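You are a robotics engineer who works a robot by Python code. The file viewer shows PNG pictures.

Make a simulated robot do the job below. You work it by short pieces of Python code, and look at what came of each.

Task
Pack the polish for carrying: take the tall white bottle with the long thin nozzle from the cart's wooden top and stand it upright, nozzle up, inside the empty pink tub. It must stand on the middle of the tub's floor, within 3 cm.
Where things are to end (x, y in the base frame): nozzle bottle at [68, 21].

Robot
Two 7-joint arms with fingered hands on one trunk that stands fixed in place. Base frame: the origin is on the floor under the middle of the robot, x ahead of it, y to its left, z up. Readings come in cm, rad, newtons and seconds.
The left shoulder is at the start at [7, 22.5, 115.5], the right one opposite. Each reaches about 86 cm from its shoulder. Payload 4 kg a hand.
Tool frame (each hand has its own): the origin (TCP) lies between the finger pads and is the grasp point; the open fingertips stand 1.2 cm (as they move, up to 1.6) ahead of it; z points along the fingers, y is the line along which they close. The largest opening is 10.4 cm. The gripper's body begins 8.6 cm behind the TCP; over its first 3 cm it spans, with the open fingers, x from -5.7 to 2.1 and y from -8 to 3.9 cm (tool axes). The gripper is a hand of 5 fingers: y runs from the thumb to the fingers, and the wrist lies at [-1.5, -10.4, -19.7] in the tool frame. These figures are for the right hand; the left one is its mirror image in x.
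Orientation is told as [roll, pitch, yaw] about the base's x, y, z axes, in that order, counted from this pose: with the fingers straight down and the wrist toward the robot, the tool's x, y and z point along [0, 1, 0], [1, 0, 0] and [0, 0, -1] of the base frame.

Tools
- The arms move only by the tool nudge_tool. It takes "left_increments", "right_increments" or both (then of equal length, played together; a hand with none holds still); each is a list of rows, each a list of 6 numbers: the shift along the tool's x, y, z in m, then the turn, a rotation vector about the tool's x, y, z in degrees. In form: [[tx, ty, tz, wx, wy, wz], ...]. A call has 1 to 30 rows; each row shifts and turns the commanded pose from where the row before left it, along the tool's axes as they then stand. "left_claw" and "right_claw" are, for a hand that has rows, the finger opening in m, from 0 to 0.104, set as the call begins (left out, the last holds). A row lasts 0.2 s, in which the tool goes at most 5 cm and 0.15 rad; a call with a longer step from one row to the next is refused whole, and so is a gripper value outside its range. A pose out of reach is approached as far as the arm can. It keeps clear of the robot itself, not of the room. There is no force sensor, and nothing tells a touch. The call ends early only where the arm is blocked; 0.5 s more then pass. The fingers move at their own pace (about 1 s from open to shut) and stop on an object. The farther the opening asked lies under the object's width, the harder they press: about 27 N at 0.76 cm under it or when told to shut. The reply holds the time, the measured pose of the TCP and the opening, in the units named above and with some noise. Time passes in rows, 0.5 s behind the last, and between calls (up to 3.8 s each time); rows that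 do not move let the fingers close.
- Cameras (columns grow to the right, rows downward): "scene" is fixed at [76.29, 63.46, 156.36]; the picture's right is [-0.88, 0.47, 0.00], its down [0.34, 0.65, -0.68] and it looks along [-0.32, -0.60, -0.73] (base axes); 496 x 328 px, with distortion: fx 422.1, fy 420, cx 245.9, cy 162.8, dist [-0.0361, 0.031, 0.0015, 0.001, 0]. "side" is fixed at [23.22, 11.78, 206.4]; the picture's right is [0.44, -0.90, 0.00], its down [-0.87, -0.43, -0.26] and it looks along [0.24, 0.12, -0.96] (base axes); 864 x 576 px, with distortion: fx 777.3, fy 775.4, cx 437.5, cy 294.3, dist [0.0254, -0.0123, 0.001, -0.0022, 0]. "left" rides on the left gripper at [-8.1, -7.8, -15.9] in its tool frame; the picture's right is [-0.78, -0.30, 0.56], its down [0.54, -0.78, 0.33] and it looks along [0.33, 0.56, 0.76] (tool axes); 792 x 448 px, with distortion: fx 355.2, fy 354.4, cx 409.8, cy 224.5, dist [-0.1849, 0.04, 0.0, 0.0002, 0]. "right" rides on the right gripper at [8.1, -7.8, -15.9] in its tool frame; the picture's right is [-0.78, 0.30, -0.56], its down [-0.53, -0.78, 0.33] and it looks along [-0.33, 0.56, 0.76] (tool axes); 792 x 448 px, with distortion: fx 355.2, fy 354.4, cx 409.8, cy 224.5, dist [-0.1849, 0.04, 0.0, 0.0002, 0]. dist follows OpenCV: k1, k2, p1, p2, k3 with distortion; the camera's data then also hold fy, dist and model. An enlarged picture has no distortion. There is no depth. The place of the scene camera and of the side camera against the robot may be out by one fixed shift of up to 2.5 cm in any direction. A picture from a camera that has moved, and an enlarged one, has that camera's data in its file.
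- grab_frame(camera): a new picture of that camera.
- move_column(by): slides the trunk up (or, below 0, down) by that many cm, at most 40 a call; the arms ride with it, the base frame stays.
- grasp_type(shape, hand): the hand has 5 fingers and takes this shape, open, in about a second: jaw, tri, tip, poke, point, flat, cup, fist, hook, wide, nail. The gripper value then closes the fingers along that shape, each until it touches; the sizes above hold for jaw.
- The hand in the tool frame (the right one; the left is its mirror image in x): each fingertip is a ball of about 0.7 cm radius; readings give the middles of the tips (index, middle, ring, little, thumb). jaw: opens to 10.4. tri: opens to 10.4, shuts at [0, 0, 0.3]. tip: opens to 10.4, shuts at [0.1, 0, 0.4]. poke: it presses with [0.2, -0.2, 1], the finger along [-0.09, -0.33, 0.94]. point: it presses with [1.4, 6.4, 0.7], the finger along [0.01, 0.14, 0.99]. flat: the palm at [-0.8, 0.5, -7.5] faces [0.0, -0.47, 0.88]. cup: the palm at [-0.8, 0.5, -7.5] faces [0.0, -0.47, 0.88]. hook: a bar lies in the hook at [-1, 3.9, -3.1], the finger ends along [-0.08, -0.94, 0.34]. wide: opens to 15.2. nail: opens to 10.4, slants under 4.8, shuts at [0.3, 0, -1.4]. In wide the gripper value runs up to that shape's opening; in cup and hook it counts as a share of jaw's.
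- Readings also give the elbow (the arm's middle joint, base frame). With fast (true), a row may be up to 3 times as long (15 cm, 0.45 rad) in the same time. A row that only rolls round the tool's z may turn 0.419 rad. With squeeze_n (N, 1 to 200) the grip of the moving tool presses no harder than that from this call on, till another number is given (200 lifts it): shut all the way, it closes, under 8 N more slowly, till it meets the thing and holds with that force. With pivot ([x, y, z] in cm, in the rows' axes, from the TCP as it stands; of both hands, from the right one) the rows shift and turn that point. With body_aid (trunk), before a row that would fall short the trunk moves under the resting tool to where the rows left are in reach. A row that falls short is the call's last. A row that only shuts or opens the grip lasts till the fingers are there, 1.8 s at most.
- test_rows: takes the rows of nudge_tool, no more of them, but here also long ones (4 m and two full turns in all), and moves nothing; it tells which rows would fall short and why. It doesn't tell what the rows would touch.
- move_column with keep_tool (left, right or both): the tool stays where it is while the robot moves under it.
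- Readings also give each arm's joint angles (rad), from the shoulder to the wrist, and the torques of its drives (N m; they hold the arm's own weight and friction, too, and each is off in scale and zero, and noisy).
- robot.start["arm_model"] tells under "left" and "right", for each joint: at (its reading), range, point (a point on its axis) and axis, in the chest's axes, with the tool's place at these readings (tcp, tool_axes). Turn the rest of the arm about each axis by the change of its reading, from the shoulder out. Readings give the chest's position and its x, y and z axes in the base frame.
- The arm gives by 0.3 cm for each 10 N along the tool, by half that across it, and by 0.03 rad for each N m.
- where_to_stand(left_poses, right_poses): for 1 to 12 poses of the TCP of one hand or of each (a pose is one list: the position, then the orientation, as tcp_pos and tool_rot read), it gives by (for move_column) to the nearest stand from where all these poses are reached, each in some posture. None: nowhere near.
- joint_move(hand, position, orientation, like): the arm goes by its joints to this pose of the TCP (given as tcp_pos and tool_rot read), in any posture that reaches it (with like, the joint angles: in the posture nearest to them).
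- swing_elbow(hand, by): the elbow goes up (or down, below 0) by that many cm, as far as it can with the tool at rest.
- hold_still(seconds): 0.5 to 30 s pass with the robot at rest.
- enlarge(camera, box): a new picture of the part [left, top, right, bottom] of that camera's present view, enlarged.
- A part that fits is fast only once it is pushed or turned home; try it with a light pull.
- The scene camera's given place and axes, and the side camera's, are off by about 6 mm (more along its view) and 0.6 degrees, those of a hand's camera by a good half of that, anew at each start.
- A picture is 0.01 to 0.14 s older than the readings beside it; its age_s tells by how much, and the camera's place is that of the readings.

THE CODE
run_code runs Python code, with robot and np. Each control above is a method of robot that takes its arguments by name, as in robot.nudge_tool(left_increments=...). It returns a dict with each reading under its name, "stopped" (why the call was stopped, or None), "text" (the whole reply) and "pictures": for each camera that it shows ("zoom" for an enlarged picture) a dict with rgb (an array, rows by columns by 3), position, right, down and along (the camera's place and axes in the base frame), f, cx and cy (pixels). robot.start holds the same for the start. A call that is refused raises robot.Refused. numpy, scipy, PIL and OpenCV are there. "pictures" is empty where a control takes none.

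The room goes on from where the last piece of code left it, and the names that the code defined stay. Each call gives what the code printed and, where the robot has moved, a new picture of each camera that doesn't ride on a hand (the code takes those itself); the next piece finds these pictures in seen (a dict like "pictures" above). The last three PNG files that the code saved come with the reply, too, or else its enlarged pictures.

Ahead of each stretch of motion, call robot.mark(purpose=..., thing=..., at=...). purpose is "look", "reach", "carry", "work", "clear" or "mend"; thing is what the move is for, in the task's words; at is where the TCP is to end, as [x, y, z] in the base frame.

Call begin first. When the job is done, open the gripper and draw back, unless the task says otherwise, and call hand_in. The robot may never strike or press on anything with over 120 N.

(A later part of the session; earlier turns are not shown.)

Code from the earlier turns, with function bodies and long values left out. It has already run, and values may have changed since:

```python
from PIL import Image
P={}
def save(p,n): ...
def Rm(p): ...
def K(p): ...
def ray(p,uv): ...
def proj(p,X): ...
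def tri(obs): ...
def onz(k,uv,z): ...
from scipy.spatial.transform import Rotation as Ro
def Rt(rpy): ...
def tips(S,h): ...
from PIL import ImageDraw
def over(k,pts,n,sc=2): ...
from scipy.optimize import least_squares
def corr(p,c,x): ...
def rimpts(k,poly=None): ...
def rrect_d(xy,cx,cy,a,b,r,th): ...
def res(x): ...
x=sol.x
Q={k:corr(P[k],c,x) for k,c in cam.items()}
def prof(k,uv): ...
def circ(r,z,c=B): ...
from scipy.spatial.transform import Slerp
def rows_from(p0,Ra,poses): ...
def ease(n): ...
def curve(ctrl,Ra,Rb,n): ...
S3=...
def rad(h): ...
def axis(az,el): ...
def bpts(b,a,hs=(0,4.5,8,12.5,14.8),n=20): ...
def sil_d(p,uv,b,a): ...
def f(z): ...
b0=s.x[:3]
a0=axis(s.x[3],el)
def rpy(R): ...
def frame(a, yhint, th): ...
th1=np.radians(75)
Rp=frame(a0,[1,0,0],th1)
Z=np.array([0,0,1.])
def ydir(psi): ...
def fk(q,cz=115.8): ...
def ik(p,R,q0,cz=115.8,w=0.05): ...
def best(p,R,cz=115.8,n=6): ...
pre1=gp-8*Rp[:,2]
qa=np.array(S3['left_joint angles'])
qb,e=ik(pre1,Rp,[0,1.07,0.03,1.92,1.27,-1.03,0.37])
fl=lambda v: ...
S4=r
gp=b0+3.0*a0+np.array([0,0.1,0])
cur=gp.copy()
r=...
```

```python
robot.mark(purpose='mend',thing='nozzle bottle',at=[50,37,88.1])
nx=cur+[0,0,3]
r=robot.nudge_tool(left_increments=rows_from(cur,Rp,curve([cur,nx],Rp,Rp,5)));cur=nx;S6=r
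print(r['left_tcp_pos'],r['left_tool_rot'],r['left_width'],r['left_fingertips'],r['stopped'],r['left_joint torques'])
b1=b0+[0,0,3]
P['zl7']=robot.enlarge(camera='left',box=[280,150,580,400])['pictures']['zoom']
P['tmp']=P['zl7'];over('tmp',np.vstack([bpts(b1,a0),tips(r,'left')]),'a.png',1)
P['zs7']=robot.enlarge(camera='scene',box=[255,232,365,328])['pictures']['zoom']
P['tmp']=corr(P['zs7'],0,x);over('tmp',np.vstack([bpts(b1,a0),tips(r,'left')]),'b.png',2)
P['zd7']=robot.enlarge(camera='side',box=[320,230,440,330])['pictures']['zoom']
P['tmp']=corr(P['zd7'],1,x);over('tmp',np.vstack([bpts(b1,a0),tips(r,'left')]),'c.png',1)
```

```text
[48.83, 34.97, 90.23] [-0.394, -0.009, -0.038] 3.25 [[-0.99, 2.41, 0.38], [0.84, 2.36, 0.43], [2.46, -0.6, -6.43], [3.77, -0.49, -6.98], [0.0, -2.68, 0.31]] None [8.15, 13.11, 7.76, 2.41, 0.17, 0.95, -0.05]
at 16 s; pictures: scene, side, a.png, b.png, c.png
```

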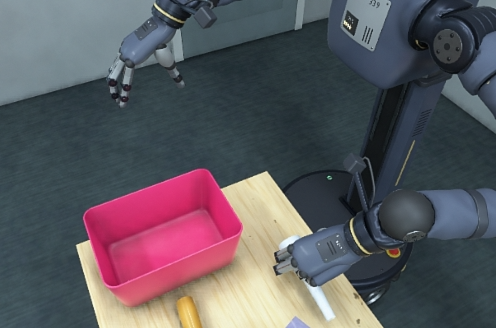

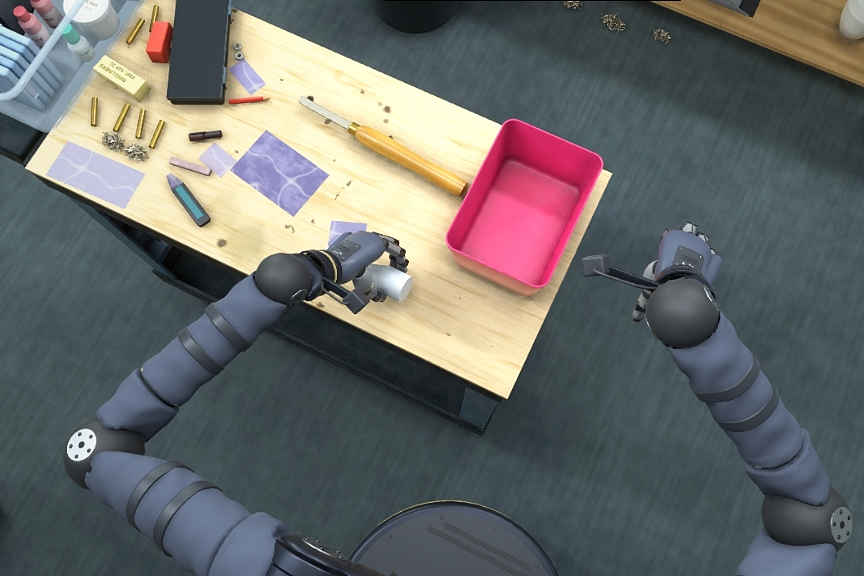

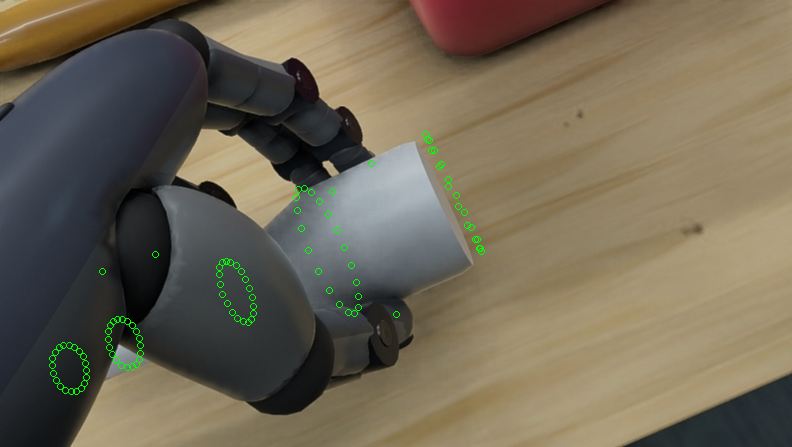

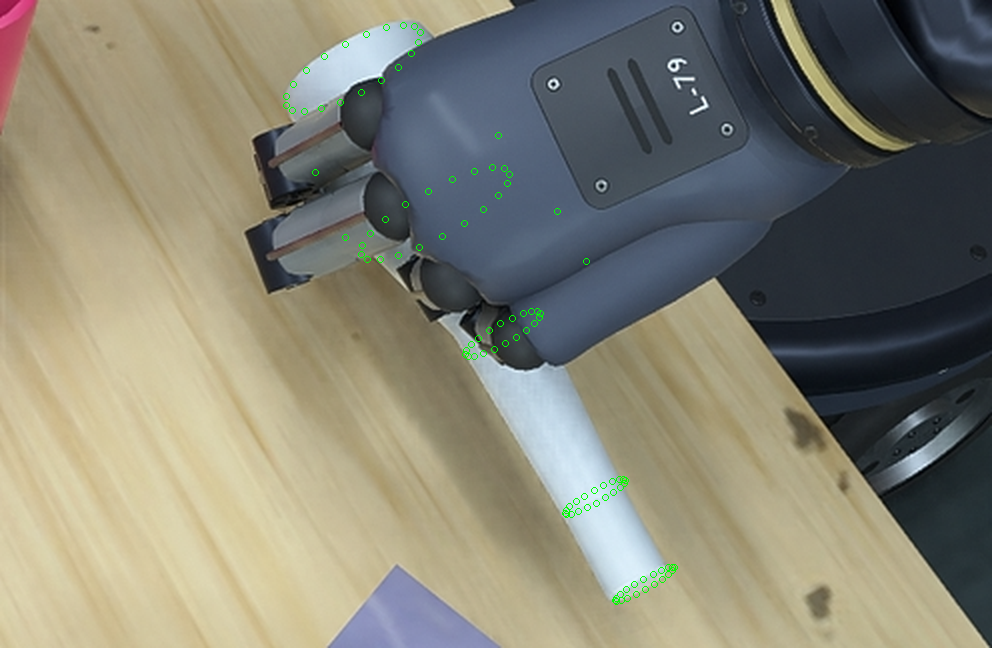

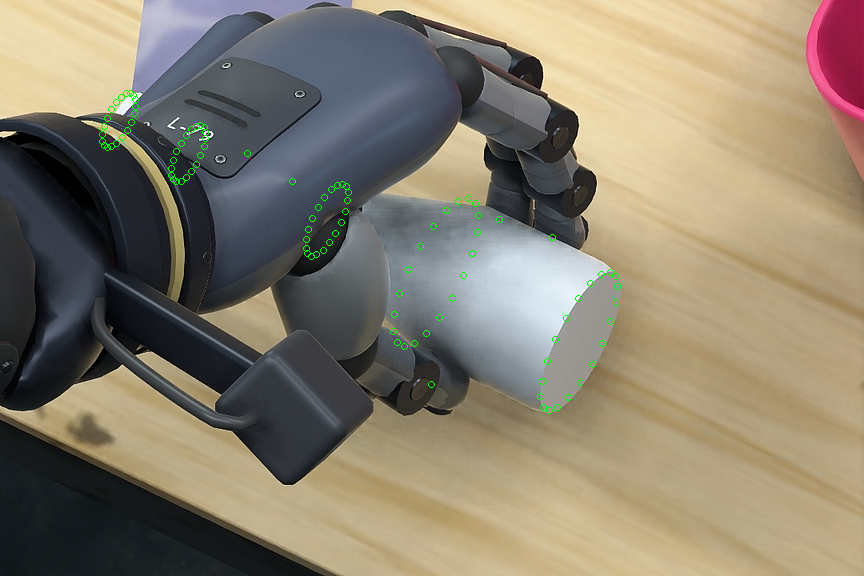

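```python
r=robot.hold_still(seconds=1.0);S7=r
print(r['clock'],r['left_tcp_pos'],r['left_tool_rot'],r['left_width'],r['left_fingertips'],r['stopped'],r['left_joint torques'])
P['zl8']=robot.enlarge(camera='left',box=[280,150,580,400])['pictures']['zoom']
P['zs8']=robot.enlarge(camera='scene',box=[255,232,365,328])['pictures']['zoom']
Image.fromarray(np.clip(np.abs(P['zl8']['rgb'].astype(int)-P['zl7']['rgb'])*4,0,255).astype(np.uint8)).save('a.png')
Image.fromarray(np.clip(np.abs(P['zs8']['rgb'].astype(int)-P['zs7']['rgb'])*4,0,255).astype(np.uint8)).save('b.png')
```

```text
17.4 [48.85, 34.97, 90.23] [-0.394, -0.009, -0.038] 3.25 [[-0.99, 2.41, 0.38], [0.84, 2.36, 0.43], [2.53, -0.47, -6.63], [3.77, -0.49, -6.98], [0.0, -2.68, 0.31]] None [7.62, 13.13, 7.58, 2.87, 0.19, 0.9, 0.03]
at 17 s; pictures: scene, side, a.png, b.png
```

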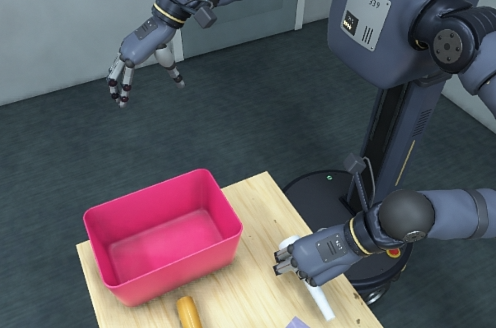

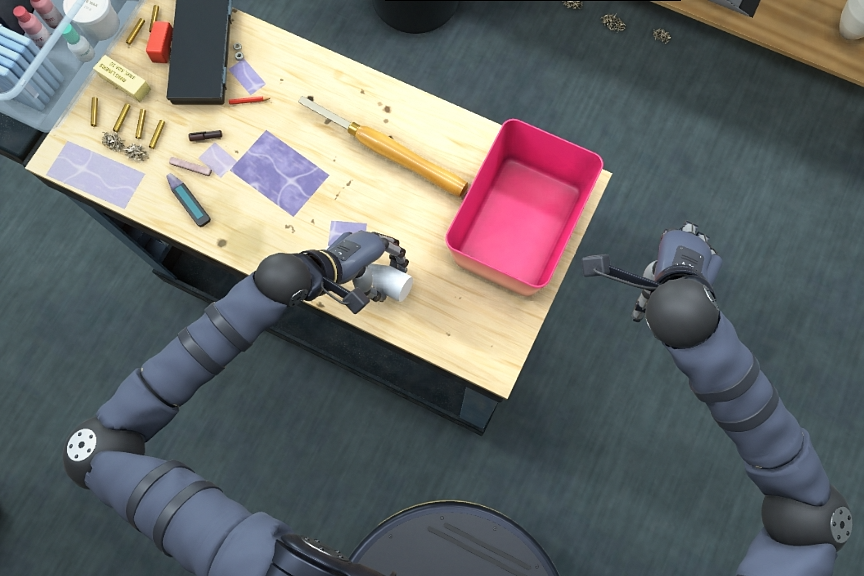

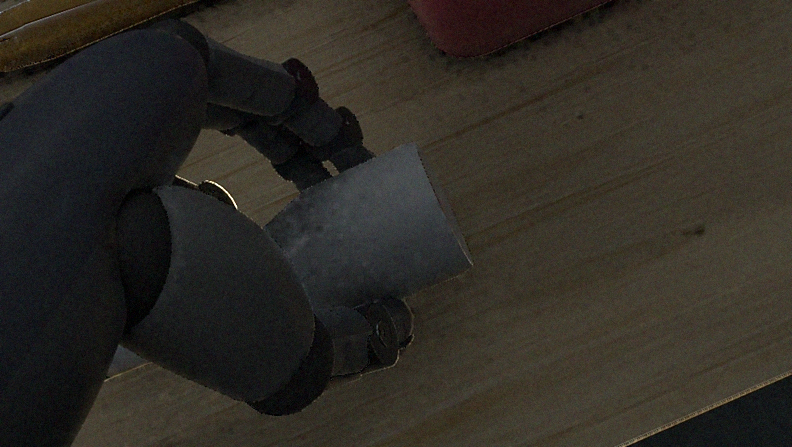

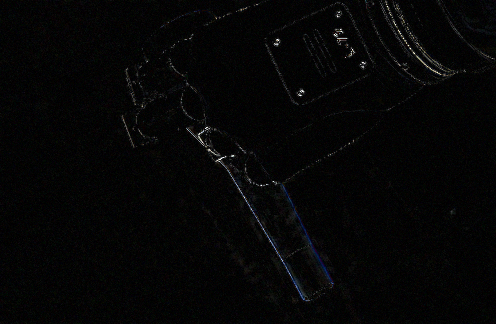

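```python
def ang(A,Bm): return np.degrees(np.linalg.norm(Ro.from_matrix(A.T@Bm).as_rotvec()))
th2=np.radians(-25)
CAM=np.array([-8.5,-8.5,-16.9]);WR=np.array([1.5,-10.4,-19.7])
for psi in(-30,-40,-50,-60,-75):
    Rs=frame(Z,ydir(psi),th1);st=np.array([50,37,91.5])
    path=curve([cur,cur+[0,0,2],st],Rp,Rs,20)+[(st-[0,0,3.5],Rs)]
    print(psi,'turn',round(ang(Rp,Rs)),[round(ang(Rs,frame(Z,ydir(p2),th2))) for p2 in(0,30,60,88)],'cam',st+Rs@CAM-[0,0,3.5],'wrist',st+Rs@WR-[0,0,3.5])
    print('   ',robot.test_rows(left_increments=rows_from(cur,Rp,path))['text'].split('\nleft fingertips')[0])
    print('   cam path',[ (p+R@CAM).round(0).tolist() for p,R in path[6:20:3]])
```

```text
-30 turn 100 [103, 112, 126, 141] cam [33.38 25.21 84.16] wrist [31.67 26.06 94.55]
    every row is in reach
   cam path [[38.0, 27.0, 107.0], [36.0, 24.0, 102.0], [34.0, 23.0, 96.0], [34.0, 24.0, 90.0], [33.0, 25.0, 88.0]]
-40 turn 103 [106, 116, 131, 147] cam [31.58 28.27 84.16] wrist [30.05 29.41 94.55]
    every row is in reach
   cam path [[37.0, 28.0, 106.0], [34.0, 25.0, 102.0], [33.0, 25.0, 95.0], [32.0, 27.0, 90.0], [32.0, 28.0, 88.0]]
-50 turn 106 [109, 121, 137, 153] cam [30.35 31.6  84.16] wrist [29.04 32.98 94.55]
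    every row is in reach
   cam path [[36.0, 28.0, 106.0], [33.0, 27.0, 101.0], [31.0, 27.0, 95.0], [30.0, 30.0, 90.0], [30.0, 31.0, 88.0]]
-60 turn 109 [112, 126, 143, 160] cam [29.71 35.1  84.16] wrist [28.66 36.69 94.55]
    every row is in reach
   cam path [[35.0, 29.0, 106.0], [32.0, 28.0, 101.0], [30.0, 30.0, 95.0], [30.0, 33.0, 90.0], [30.0, 35.0, 88.0]]
-75 turn 116 [119, 134, 152, 169] cam [29.91 40.42 84.16] wrist [29.3  42.22 94.55]
    every row is in reach
   cam path [[34.0, 31.0, 105.0], [31.0, 31.0, 100.0], [29.0, 34.0, 94.0], [29.0, 38.0, 90.0], [30.0, 40.0, 88.0]]
at 17 s; pictures: scene, side
```

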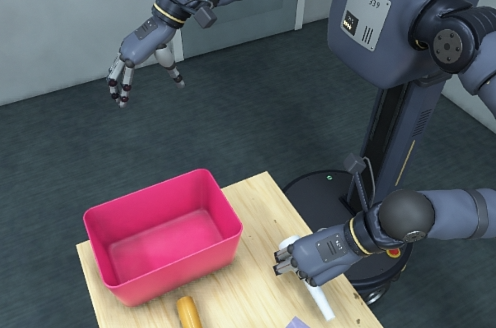

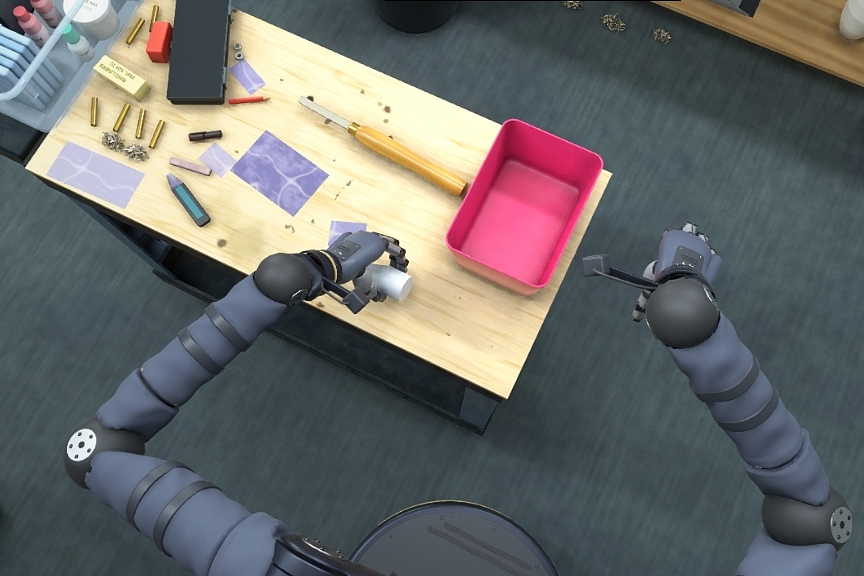

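```python
Rs=frame(Z,ydir(-40),th1);st=np.array([50.5,37,90.3])
rows=rows_from(cur,Rp,curve([cur,(cur+st)/2+[0,0,2.0],st],Rp,Rs,22))
robot.mark(purpose='mend',thing='nozzle bottle',at=[50.5,37,88.0])
r=robot.nudge_tool(left_increments=rows);cur=st.copy();S8=r;print(r['text'])
# bottle pose carried along from the grip
Rm6=Rt(S6['left_tool_rot']);bt=Rm6.T@(b0+[-0.1,0.2,3.1]-S6['left_tcp_pos']);at=Rm6.T@a0
Rm8=Rt(r['left_tool_rot']);b2=r['left_tcp_pos']+Rm8@bt;a2=Rm8@at;print(b2,a2)
def zoom(camn,X,half,key):
    base={'scene':Q['scene'],'side':Q['side']}.get(camn) or robot.grab_frame(camera=camn)['pictures'][camn]
    uv=proj(base,X);H,W=base['rgb'].shape[:2]
    box=[int(max(0,uv[:,0].min()-half)),int(max(0,uv[:,1].min()-half)),int(min(W,uv[:,0].max()+half)),int(min(H,uv[:,1].max()+half))]
    P[key]=robot.enlarge(camera=camn,box=box)['pictures']['zoom']
    Q[key]=corr(P[key],{'scene':0,'side':1}[camn],x) if camn in('scene','side') else P[key]
def ov(key,pts,n,sc=1): P['tmp']=Q[key];over('tmp',pts,n,sc)
pts=bpts(b2,a2,n=12)
zoom('scene',pts,6,'s9');ov('s9',pts,'a.png',2)
zoom('side',pts,15,'d9');ov('d9',pts,'b.png')
zoom('left',pts,15,'l9');ov('l9',pts,'c.png')
```

```text
clock: 22.1
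left_tcp_pos: [50.65, 37.04, 90.34]
left_tool_rot: [1.309, -0.002, -0.695]
left_width: 3.24
left_shape: tri
left_fingertips: [[-0.99, 2.41, 0.38], [0.91, 2.47, 0.41], [2.53, -0.47, -6.63], [3.77, -0.49, -6.98], [0.0, -2.68, 0.31]]
left_joint angles: [0.063, 1.138, -0.6, 2.267, -0.478, -1.079, 0.145]
left_joint torques: [5.96, 10.45, 5.7, 4.34, -1.19, 0.07, -0.01]
left_elbow: [9.53, 51.91, 100.65]
right_tcp_pos: [61.13, 0.17, 107.01]
right_tool_rot: [0.002, 0.001, 0.002]
right_width: 10.36
right_shape: jaw
right_fingertips: [[0.58, 5.8, 0.31], [-1.0, 5.92, 0.35], [-2.79, 5.9, -0.01], [-4.25, 5.65, -1.88], [0.02, -5.87, 0.21]]
right_joint angles: [1.412, 0.155, -0.986, 1.491, 0.717, -1.805, 0.981]
right_joint torques: [18.32, 2.63, 6.03, 2.22, -0.68, 0.28, 0.17]
right_elbow: [39.47, -26.09, 111.3]
left joints allow a turn about the tool's z of: [3.142, -3.665]
trunk travel left (down, up): [-65.0, 29.0]
chest position: [0.01, 0.07, 115.49]
chest axes: [[1.0, 0.0, -0.0003], [0.0, 1.0, -0.0002], [0.0003, 0.0002, 1.0]]
[50.56 36.92 87.29] [-0.  0.  1.]
at 22 s; pictures: scene, side, a.png, b.png, c.png
```

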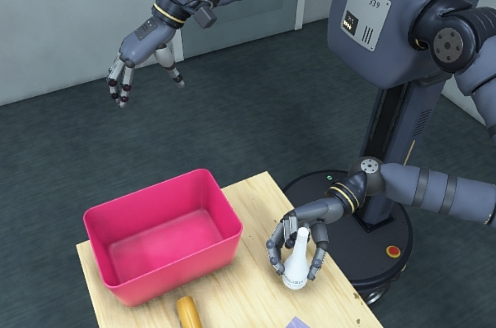

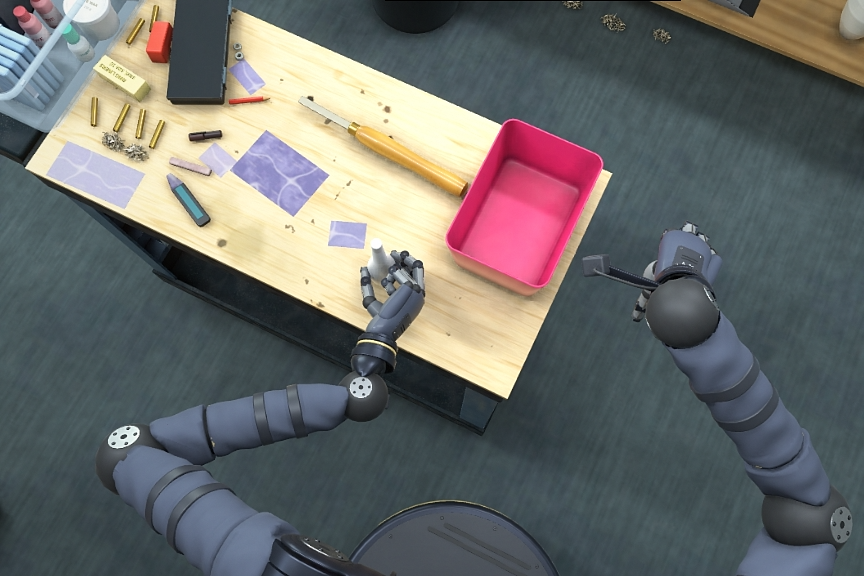

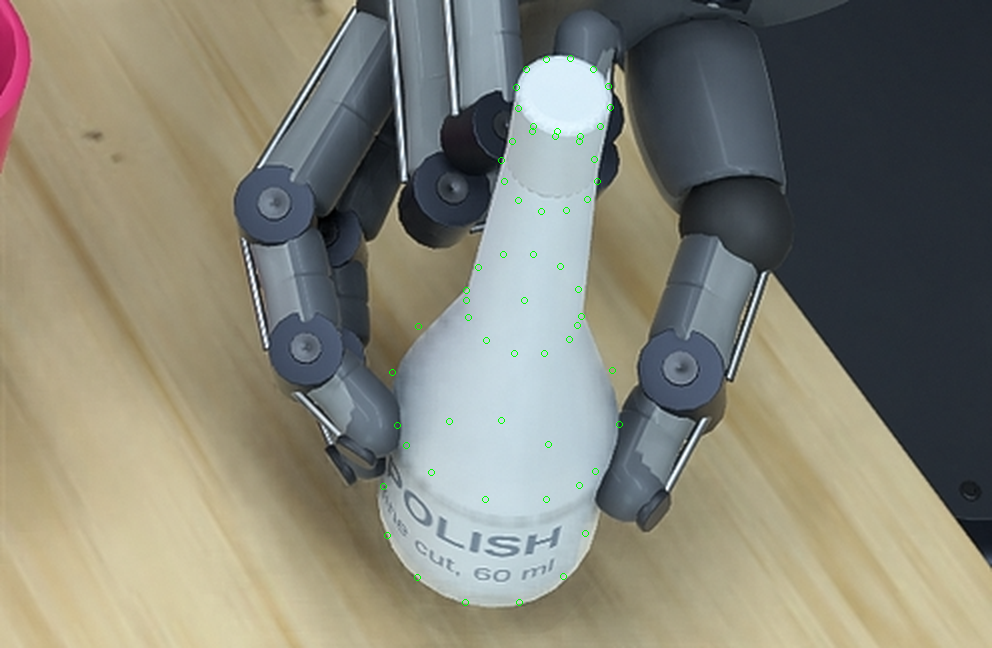

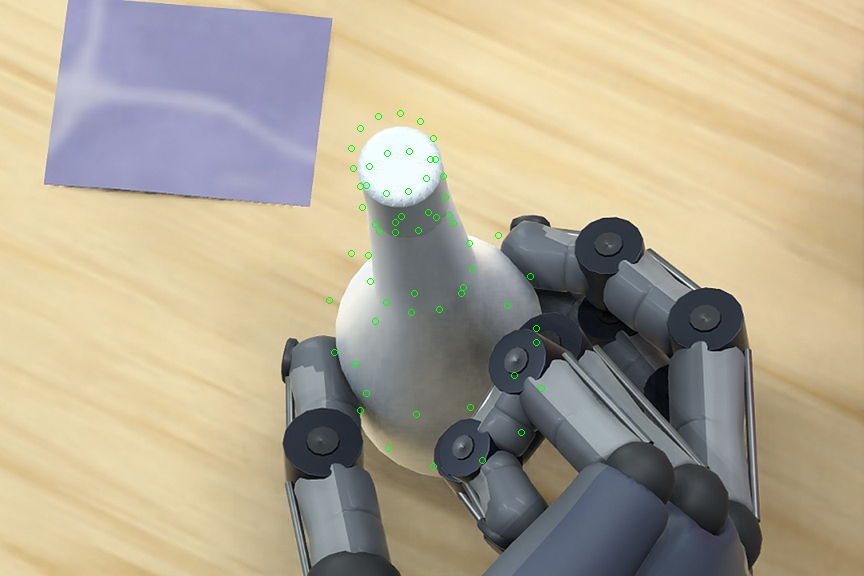

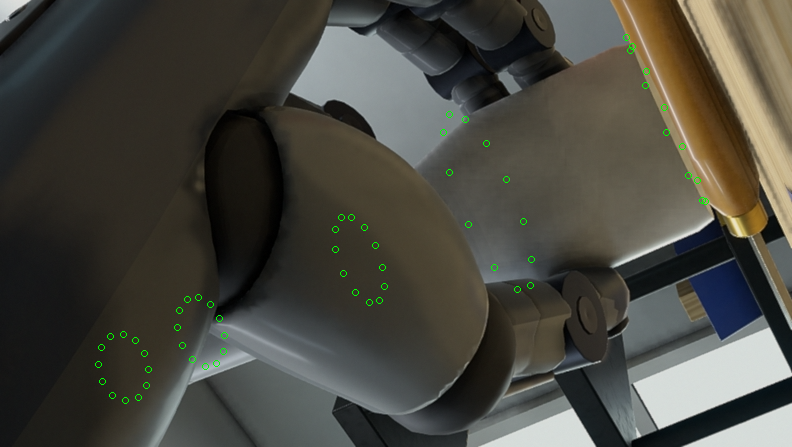

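```python
def triQ(obs):
    A=np.zeros((3,3));b=np.zeros(3);rs=[ray(Q[k],uv) for k,uv in obs]
    for o,d in rs:
        M=np.eye(3)-np.outer(d,d);A+=M;b+=M@o
    X=np.linalg.solve(A,b)
    return X,round(max(float(np.linalg.norm(np.cross(X-o,d))) for o,d in rs),2)
T8=np.array(S8['left_tcp_pos'])
for n,o in {'cap':((563,95),(400,167)),'midPIP':((275,202),(705,317)),'midDIP':((306,346),(608,243)),'thIP':((681,368),(322,440)),'litPIP':((500,125),(516,358)),'ringPIP':((453,188),(553,335))}.items():
    X,e=triQ([('s9',np.array(o[0])/2),('d9',o[1])]);print(n,X,e,Rm8.T@(X-T8))
SIL2={'s9':np.array([(515,95),(503,170),(467,293),(410,345),(379,490),(385,545),(420,587),(490,607),(555,592),(595,540),(618,410),(584,318),(597,190),(611,97),(563,55)])/2,
'd9':[(358,167),(400,126),(442,165),(457,210),(370,240),(340,305),(336,340),(370,435),(400,462),(425,473),(500,245)]}
def f(z):
    a=np.array([z[3],z[4],1]);a/=np.linalg.norm(a)
    return [sil_d(Q[k],uv,z[:3],a) for k,L in SIL2.items() for uv in L]
s=least_squares(f,[*b2,0.001,0.001],diff_step=None,x_scale=[1,1,1,.1,.1]);print(s.x,np.degrees(s.x[3:]),s.fun)
b2=s.x[:3];a2=np.array([*s.x[3:],1]);a2/=np.linalg.norm(a2)
print('in tool',Rm8.T@(b2-T8),Rm8.T@a2)
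zoom('side',np.array([T8+Rm8@[3,0,-4]]),28,'d10');save(P['d10'],'a.png')
```

```text
cap [ 50.41  36.78 101.84] 0.02 [11.02  0.01 -3.32]
midPIP [52.68 31.62 92.81] 0.04 [ 1.64  5.04 -3.4 ]
midDIP [53.48 34.3  92.03] 0.03 [ 1.55  3.93 -0.72]
thIP [47.11 37.84 91.56] 0.04 [ 0.76 -3.23 -1.92]
litPIP [49.32 34.04 96.41] 0.02 [ 5.05  0.91 -4.62]
ringPIP [50.34 33.96 94.94] 0.13 [ 3.78  1.74 -3.67]
[50.51 36.86 86.98 -0.01 -0.  ] [-0.5  -0.28] [-0.01 -0.07 -0.18 -0.09 -0.09 -0.03 -0.02 -0.09  0.    0.09 -0.01 -0.07  0.03  0.01  0.03 -0.04  0.04  0.01  0.03 -0.05 -0.13 -0.07 -0.09 -0.08
 -0.06 -0.02]
in tool [-3.31  0.    0.66] [ 0.96 -0.   -0.27]
at 22 s; pictures: a.png
```

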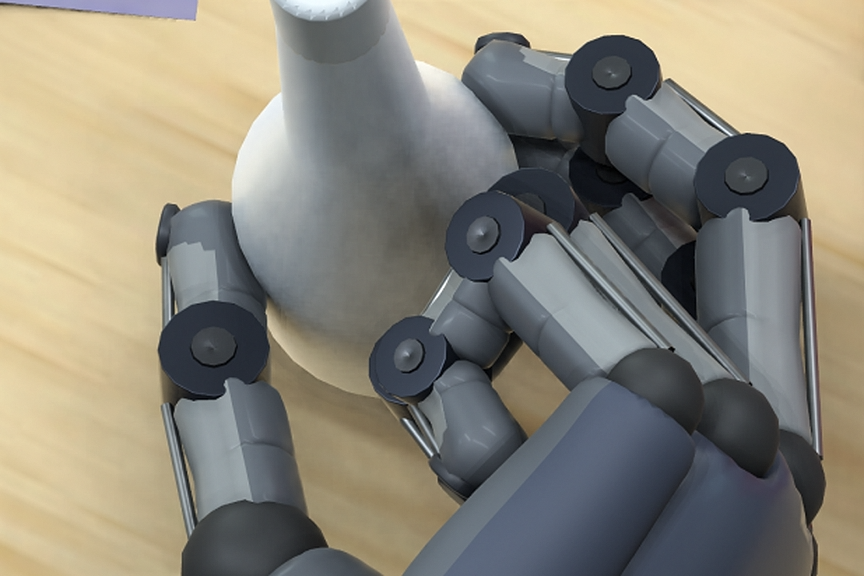

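```python
nx=cur-[0,0,2.12]
robot.mark(purpose='mend',thing='nozzle bottle',at=fl(nx))
r=robot.nudge_tool(left_increments=rows_from(cur,Rs,curve([cur,nx],Rs,Rs,5)));cur=nx
print(r['left_tcp_pos'],r['left_tool_rot'],r['left_width'],r['stopped'],r['left_joint torques'])
pts=bpts(b2-[0,0,b2[2]-85],Z,n=12)
zoom('scene',pts,6,'s10');ov('s10',pts,'a.png',2)
zoom('side',pts,15,'d10');ov('d10',pts,'b.png')
print(proj(Q['s10'],b2-[0,0,b2[2]-85]+14.8*Z)*2,proj(Q['d10'],b2-[0,0,b2[2]-85]+14.8*Z))
```

```text
[50.6, 36.98, 88.07] [1.31, -0.002, -0.695] 3.24 None [5.5, 9.44, 5.6, 4.49, -0.89, 0.0, 0.04]
[[562.53  97.35]] [[394.33 154.32]]
at 23 s; pictures: scene, side, a.png, b.png
```

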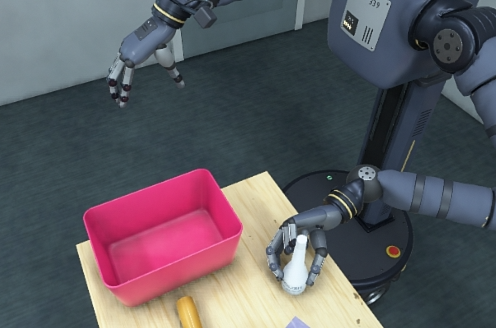

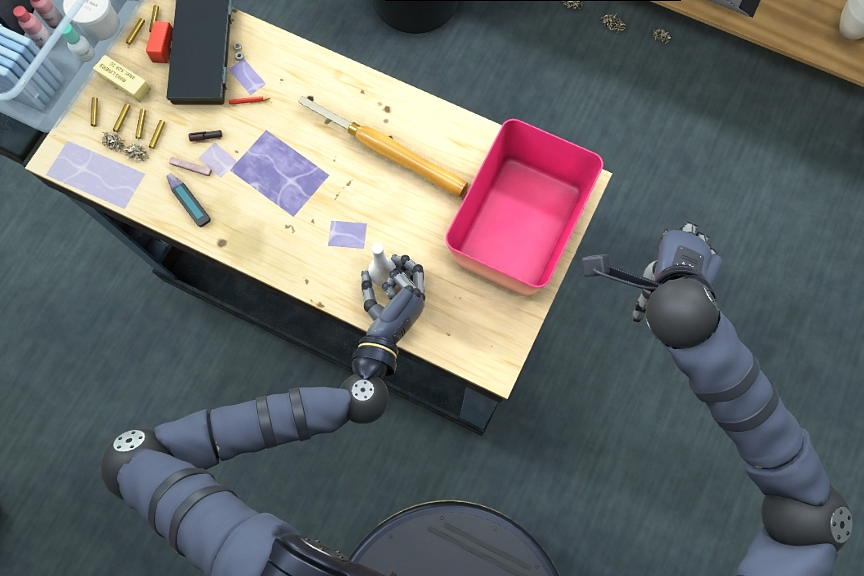

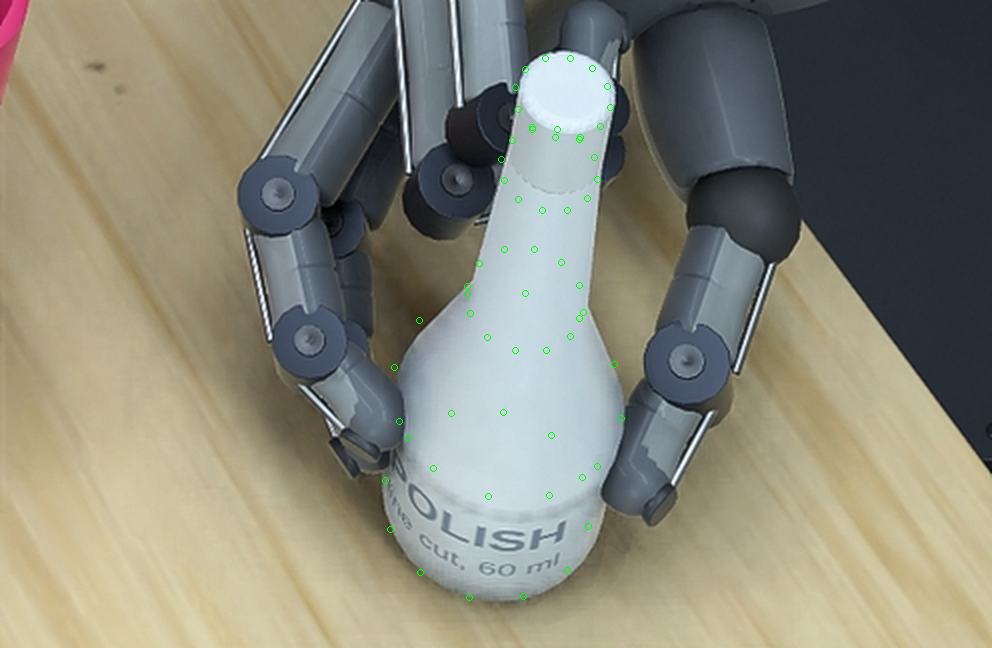

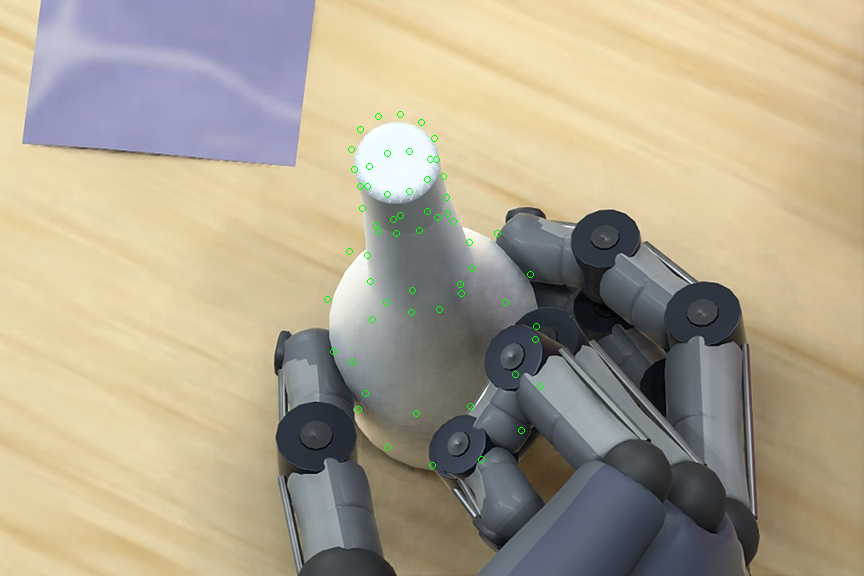

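```python
r=robot.nudge_tool(left_increments=[[0]*6],left_claw=0.075);S9=r
print(r['left_tcp_pos'],r['left_width'],r['left_fingertips'])
B2=np.array([50.48,36.84])
def hand(w):
    h=w/2+0.7;k=(h-2.6)
    return np.array([[0,-h,.3,.8],[0,-3.3-.8*k,-2,.9],[-.3,-3.6-.45*k,-4.6,1.2],[-.5,-3.4-.15*k,-7,1.9],
    [-.8,h,.4,.7],[.9,h,.4,.7],[-.9,3.9+.75*k,-1,.85],[.9,3.9+.75*k,-1,.85],[-1.1,4.6+.4*k,-3.8,.9],[.9,5+.4*k,-3.5,.9],[-1.2,2.7,-7,1.1],[.9,3,-6.8,1.1],
    [3,2.4,-3.5,.9],[2.7,0,-3.8,.8],[4.4,1.5,-4.4,.85],[4,-.7,-5,.8],[4.7,2,-7.3,1.1],[-.4,.3,-9.3,1.8],[4,0,-9.2,1.8],[4,-2,-10.3,1.8],[3.9,-3.8,-11.6,1.9],[0,-3.5,-11.5,2.2],
    [1.5,-6.5,-14.6,3.9],[1.5,-10.4,-19.7,5],[-8.5,-8.5,-16.9,2.6],[-5,-8,-16.5,1.2]])
TUB=x[-7:]
def clear(p,R,w,Bxy=None):
    H=hand(w);X=p+H[:,:3]@R.T;rr=H[:,3];out={}
    if Bxy is not None:
        hs=np.linspace(0,14.8,60);rho=np.linalg.norm(X[:,:2]-Bxy,axis=1)
        d=np.hypot(np.maximum(rho[:,None]-rad(hs)[None],0),X[:,2:3]-85-hs[None]).min(1)-rr;out['bottle']=(d.min().round(1),int(d.argmin()))
    dx=np.maximum(41-X[:,0],0);dy=np.maximum(10.5-X[:,1],0);dz=np.maximum(X[:,2]-85,0);d=np.sqrt(dx**2+dy**2+dz**2)-rr;out['top']=(d.min().round(1),int(d.argmin()))
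    sd=rrect_d(X[:,:2],*TUB[:6]);zs=np.linspace(85,96.1,23)
    d=np.hypot(np.maximum(np.abs(sd[:,None]+0.2+(96-zs[None])*0.11)-0.2,0),X[:,2:3]-zs[None]).min(1)-rr;out['tub']=(d.min().round(1),int(d.argmin()))
    return {k:(float(v[0]),v[1]) for k,v in out.items()}
for psi in(70,80,88,95):
    R2=frame(Z,ydir(psi),th2)
    print(psi,[clear(np.array([68.1+dx,20.85+dy,89.2]),R2,6.5)['tub'] for dx,dy in((0,0),(0.7,0.3),(1,0.5))])
R2=frame(Z,ydir(85),th2);g2=np.array([*B2,88.9]);print(clear(g2,R2,7.5,B2),clear(g2,R2,4,B2))
pts=bpts(np.array([*B2,85]),Z,n=12)
zoom('scene',pts,6,'s11');ov('s11',pts,'a.png',2)
zoom('side',pts,15,'d11');ov('d11',pts,'b.png')
Hh=hand(7.5);X=np.array(r['left_tcp_pos'])+Hh[:,:3]@Rs.T
zoom('side',X[:-2],15,'d12')
im=Image.fromarray(P['d12']['rgb']);dr=ImageDraw.Draw(im)
for (u,v),Xi,ri in zip(proj(Q['d12'],X),X,Hh[:,3]):
    rp=ri*Q['d12']['f']/((Xi-Q['d12']['position'])@Q['d12']['along']);dr.ellipse([u-rp,v-rp,u+rp,v+rp],outline=(0,255,0))
im.save('c.png')
```

```text
[50.58, 36.97, 88.05] 7.56 [[-0.92, 4.41, 0.4], [0.79, 4.39, 0.37], [2.49, -0.73, -5.6], [3.59, -0.84, -6.21], [0.02, -4.56, 0.36]]
70 [(0.8, 9), (0.5, 9), (0.3, 9)]
80 [(1.0, 9), (0.7, 9), (0.5, 9)]
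88 [(1.2, 9), (0.9, 9), (0.7, 9)]
95 [(1.5, 9), (1.2, 9), (1.0, 9)]
{'bottle': (0.9, 17), 'top': (2.5, 5), 'tub': (7.3, 0)} {'bottle': (-0.3, 0), 'top': (2.5, 5), 'tub': (8.2, 0)}
at 25 s; pictures: scene, side, a.png, b.png, c.png
```

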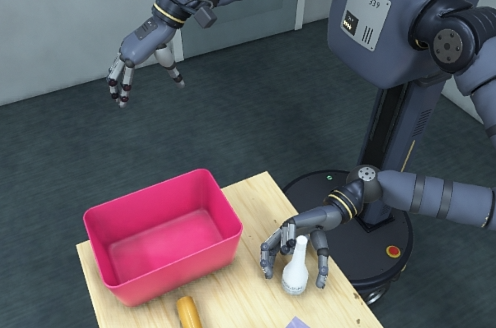

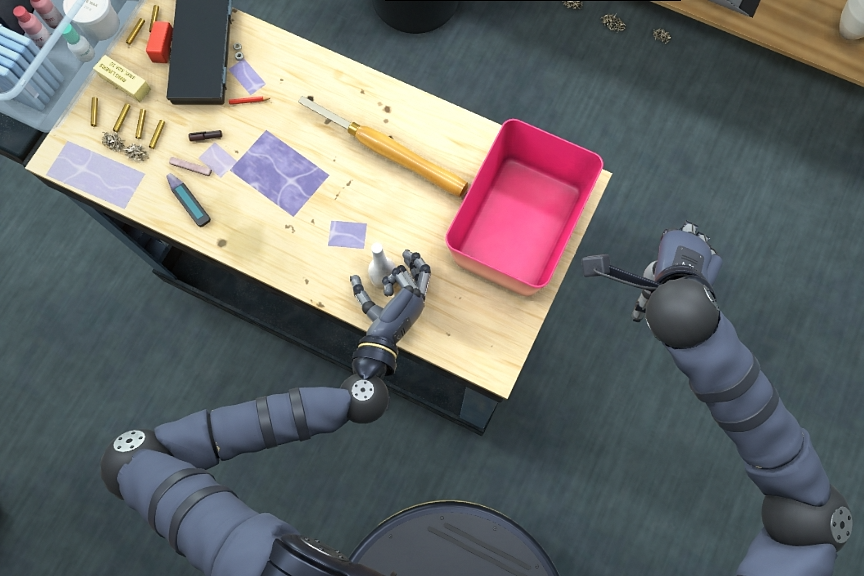

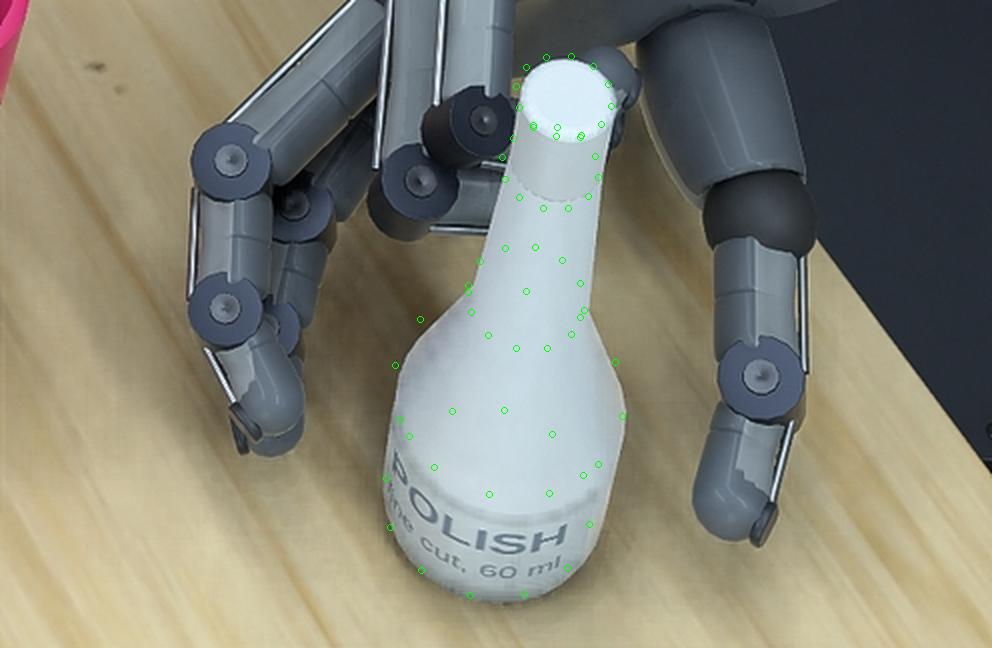

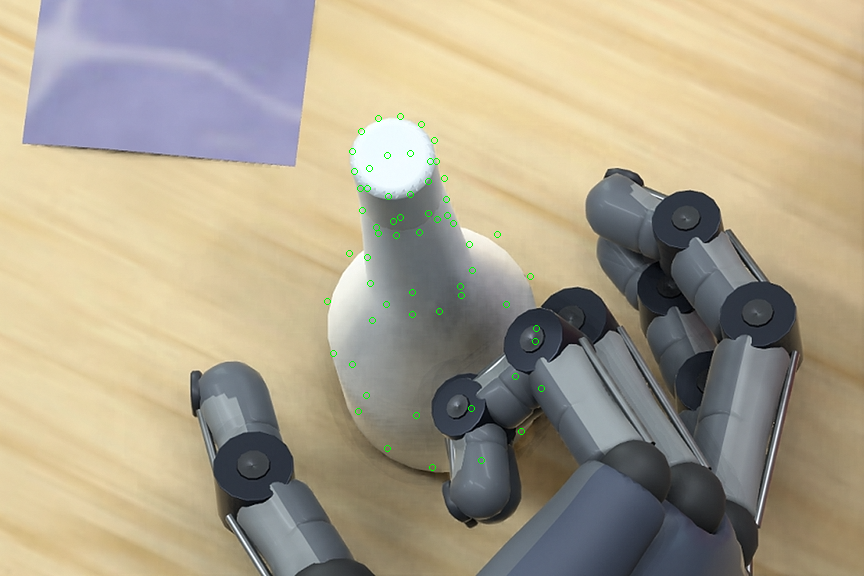

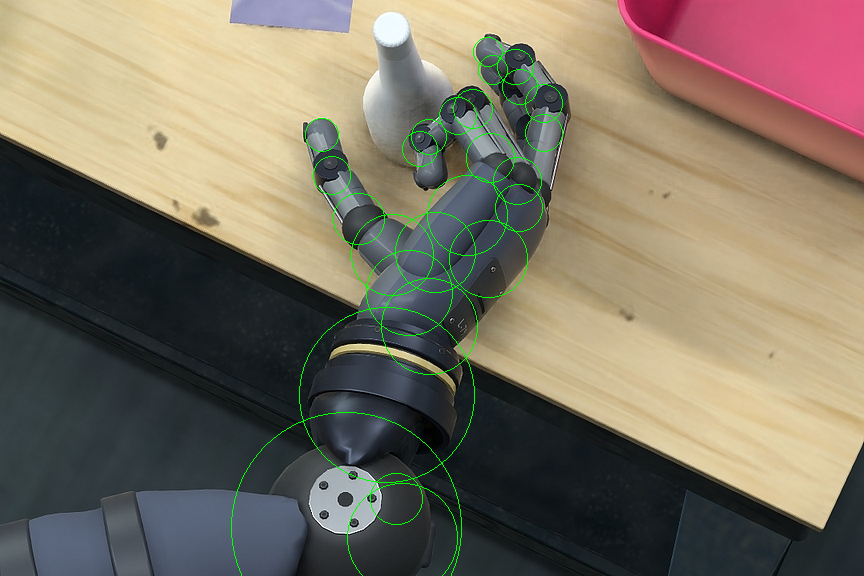

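```python
X,e=triQ([('s11',np.array((567,100))/2),('d11',(392,158))]);print(X,e);B2=X[:2].copy()
res_=[]
for psi in range(75,106,5):
    R2=frame(Z,ydir(psi),th2)
    for dx in(0,0.4,0.8,1.2):
        for dy in(-0.9,-0.6,-0.3,0,0.3):
            c=min(clear(np.array([68.1+dx,20.85+dy,89.2+dz]),R2,6.0)['tub'] for dz in(0,2,4))
            res_.append((c,psi,dx,dy))
res_.sort(reverse=True);print(res_[:12])
R2=frame(Z,ydir(88),th2);g2=np.array([*B2,88.9])
lean=-Rs[:,2]*[1,1,0];lean/=np.linalg.norm(lean)
pre2=g2+np.array([-5.5,0,6.5])
def transit(n=30):
    ctrl=np.array([cur,cur+lean*7+[0,0,1],cur+lean*11+[-2,0,8],pre2+[-4,0,4],pre2])
    pp=curve(ctrl,Rs,Rs,n);sl=Slerp([0,1],Ro.from_matrix([Rs,R2]))
    t=np.clip((np.arange(1,n+1)-5)/(n-5),0,1);v=np.minimum(np.minimum(t/0.2,1),(1-t)/0.2+0.1)*(t>0);e=np.cumsum(v)/v.sum()
    return [(p,sl(min(ei,1)).as_matrix()) for (p,_),ei in zip(pp,e)]
path=transit()
for p,R in path[::2]: print(p,round(ang(Rs,R)),clear(p,R,7.5,B2))
rows=rows_from(cur,Rs,path);print('max turn',max(np.linalg.norm(r_[3:]) for r_ in rows))
print(robot.test_rows(left_increments=rows)['text'])
tg=np.array([68.5,20.5,89.2]);pr=np.array(S9['right_tcp_pos'])
W=path[1::2]+[(g2,R2),(g2+[0,0,14],R2),(tg+[0,0,14],R2),(tg,R2)]
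print(robot.test_rows(left_increments=rows_from(cur,Rs,W))['text'])
print(robot.test_rows(left_increments=rows_from(cur,Rs,W),right_increments=[[-0.008,0,0,0,0,0]]*15+[[0]*6]*4)['text'])
```

```text
[50.44 36.89 99.71] 0.01
[((1.9, 22), 90, 1.2, -0.6), ((1.9, 22), 90, 0.8, -0.6), ((1.9, 22), 90, 0.4, -0.6), ((1.8, 22), 95, 1.2, -0.3), ((1.8, 22), 95, 0.8, -0.3), ((1.8, 22), 95, 0.4, -0.3), ((1.8, 22), 95, 0, -0.3), ((1.8, 20), 90, 0, -0.6), ((1.8, 9), 85, 1.2, -0.6), ((1.8, 9), 85, 0.8, -0.6), ((1.8, 9), 85, 0.4, -0.6), ((1.8, 9), 75, 1.2, -0.9)]
[50.47 36.96 88.19] 0 {'bottle': (0.6, 13), 'top': (1.6, 4), 'tub': (4.1, 9)}
[50.2  36.65 88.26] 0 {'bottle': (1.0, 13), 'top': (1.7, 4), 'tub': (4.1, 9)}
[49.68 36.06 88.43] 0 {'bottle': (1.5, 5), 'top': (1.9, 4), 'tub': (4.3, 9)}
[48.92 35.24 88.78] 4 {'bottle': (1.6, 5), 'top': (2.4, 4), 'tub': (4.5, 9)}
[47.96 34.3  89.38] 14 {'bottle': (1.8, 5), 'top': (2.7, 0), 'tub': (4.8, 9)}
[46.83 33.37 90.28] 29 {'bottle': (2.1, 5), 'top': (2.9, 0), 'tub': (5.2, 6)}
[45.6  32.61 91.49] 43 {'bottle': (2.3, 5), 'top': (3.6, 0), 'tub': (6.0, 6)}
[44.36 32.23 92.98] 57 {'bottle': (2.5, 5), 'top': (4.7, 0), 'tub': (7.2, 6)}
[43.28 32.44 94.6 ] 72 {'bottle': (3.0, 7), 'top': (6.3, 0), 'tub': (9.1, 6)}
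[42.59 33.37 96.07] 86 {'bottle': (2.7, 6), 'top': (7.8, 0), 'tub': (11.5, 6)}
[42.57 34.83 96.92] 101 {'bottle': (3.0, 6), 'top': (8.9, 0), 'tub': (13.6, 4)}
[43.22 36.11 96.83] 115 {'bottle': (3.9, 4), 'top': (9.2, 0), 'tub': (14.5, 0)}
[44.02 36.7  96.25] 129 {'bottle': (4.4, 4), 'top': (9.2, 0), 'tub': (13.1, 0)}
[44.61 36.87 95.72] 141 {'bottle': (4.6, 4), 'top': (9.3, 0), 'tub': (12.0, 0)}
[44.9  36.89 95.44] 147 {'bottle': (4.6, 4), 'top': (9.0, 5), 'tub': (11.4, 0)}
max turn 7.183761750062825
every row is in reach
left fingertips at the last pose, as now bent (base frame): [[46.1, 41.3, 95.4], [44.5, 41.3, 94.7], [40.3, 36.4, 99.4], [39.0, 36.3, 99.5], [44.9, 32.3, 95.1]]
every row is in reach
left fingertips at the last pose, as now bent (base frame): [[69.6, 24.9, 89.2], [68.1, 24.9, 88.5], [63.8, 20.1, 93.2], [62.6, 19.9, 93.3], [68.5, 15.9, 88.9]]
every row is in reach
left fingertips at the last pose, as now bent (base frame): [[69.6, 24.9, 89.2], [68.1, 24.9, 88.5], [63.8, 20.1, 93.2], [62.6, 19.9, 93.3], [68.5, 15.9, 88.9]]
right fingertips at the last pose, as now bent (base frame): [[66.8, -11.2, 106.8], [66.9, -12.9, 106.7], [66.9, -14.6, 107.1], [66.7, -16.1, 109.0], [55.1, -11.8, 106.9]]
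at 25 s; pictures: scene, side
```

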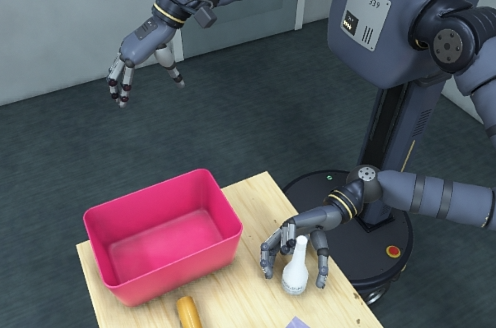

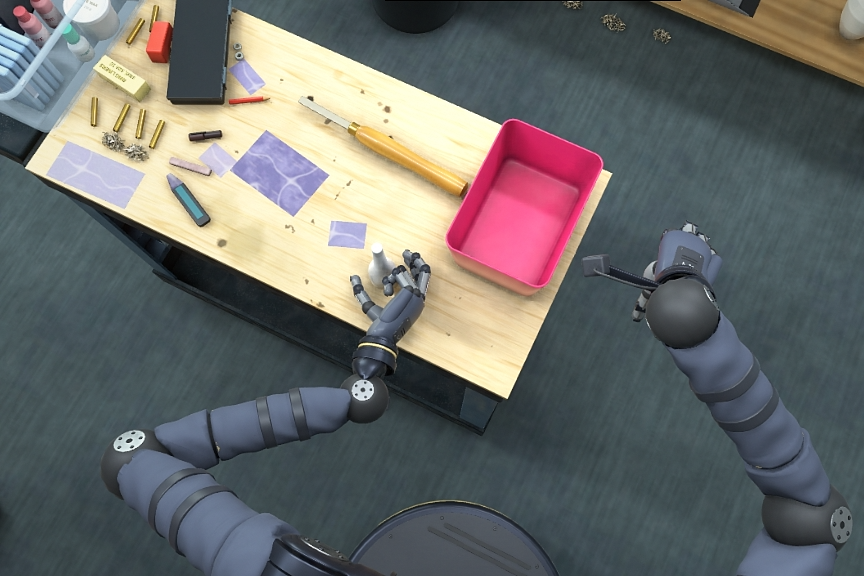

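```python
R2=frame(Z,ydir(90),th2);g2=np.array([*B2,88.85]);pre2=g2+np.array([-4.0,0,5.5])
def transit(n=30):
    ctrl=np.array([cur,cur+lean*9+[0,0,1],cur+lean*12.5+[-2,0,8],pre2+[-6,0,5],pre2])
    pp=curve(ctrl,Rs,Rs,n);sl=Slerp([0,1],Ro.from_matrix([Rs,R2]))
    t=np.clip((np.arange(1,n+1)-6)/(n-6),0,1);v=np.minimum(np.minimum(t/0.2,1),(1-t)/0.2+0.1)*(t>0);e=np.cumsum(v)/v.sum()
    return [(p,sl(min(ei,1)).as_matrix()) for (p,_),ei in zip(pp,e)]
path=transit();cl=[clear(p,R,7.5,B2) for p,R in path];print([c['bottle'][0] for c in cl],min(c['top'] for c in cl),min(c['tub'] for c in cl))
rows=rows_from(cur,Rs,path);mt=max(np.linalg.norm(r_[3:]) for r_ in rows)
tt=robot.test_rows(left_increments=rows)['text'];print(mt,tt)
if 'every row is in reach' in tt and mt<8.5 and min(c['bottle'][0] for c in cl[6:])>1.4:
    robot.mark(purpose='reach',thing='nozzle bottle',at=fl(g2))
    r=robot.nudge_tool(left_increments=rows);cur=pre2.copy();S10=r;print(r['text'],pre2,rpy(R2))
    pts=np.vstack([bpts(np.array([*B2,85]),Z,n=12),tips(r,'left')])
    zoom('scene',pts,10,'s13');ov('s13',pts,'a.png',2)
    zoom('side',pts,15,'d13');ov('d13',pts,'b.png')
    zoom('left',pts,15,'l13');ov('l13',pts,'c.png')
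```

```text
[0.6, 0.7, 1.0, 1.4, 1.6, 1.7, 1.8, 2.1, 2.4, 2.7, 3.0, 3.3, 3.7, 3.9, 4.0, 4.1, 4.2, 3.7, 3.0, 2.6, 2.5, 2.8, 3.1, 3.3, 3.5, 3.6, 3.7, 3.7, 3.7, 3.7] (1.6, 4) (4.1, 9)
7.549555906068343 every row is in reach
left fingertips at the last pose, as now bent (base frame): [[47.4, 41.3, 94.4], [45.9, 41.3, 93.7], [41.8, 36.3, 98.4], [40.5, 36.1, 98.4], [46.5, 32.3, 94.1]]
clock: 31.5
left_tcp_pos: [46.4, 36.79, 94.35]
left_tool_rot: [-0.438, -0.002, 1.573]
left_width: 7.6
left_shape: tri
left_fingertips: [[-0.92, 4.41, 0.4], [0.79, 4.39, 0.37], [2.49, -0.73, -5.6], [3.59, -0.84, -6.21], [0.02, -4.56, 0.36]]
left_joint angles: [0.361, -0.016, 0.154, 2.288, -0.712, -1.983, 1.045]
left_joint torques: [9.91, 1.96, -0.93, 4.36, -0.33, 0.66, -0.01]
left_elbow: [20.49, 22.16, 85.34]
right_tcp_pos: [61.11, 0.16, 107.01]
right_tool_rot: [0.002, 0.001, 0.002]
right_width: 10.36
right_shape: jaw
right_fingertips: [[0.58, 5.8, 0.31], [-1.0, 5.92, 0.35], [-2.79, 5.9, -0.01], [-4.25, 5.65, -1.88], [0.02, -5.87, 0.21]]
right_joint angles: [1.41, 0.155, -0.986, 1.491, 0.717, -1.803, 0.981]
right_joint torques: [18.26, 2.92, 5.98, 2.11, -0.67, 0.25, 0.15]
right_elbow: [39.47, -26.09, 111.3]
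left joints allow a turn about the tool's z of: [5.411, -0.349]
trunk travel left (down, up): [-65.0, 29.0]
chest position: [0.0, 0.06, 115.53]
chest axes: [[1.0, 0.0, -0.0002], [0.0, 1.0, -0.0001], [0.0002, 0.0001, 1.0]] [46.44 36.89 94.35] [-0.44  0.    1.57]
at 31 s; pictures: scene, side, a.png, b.png, c.png
```

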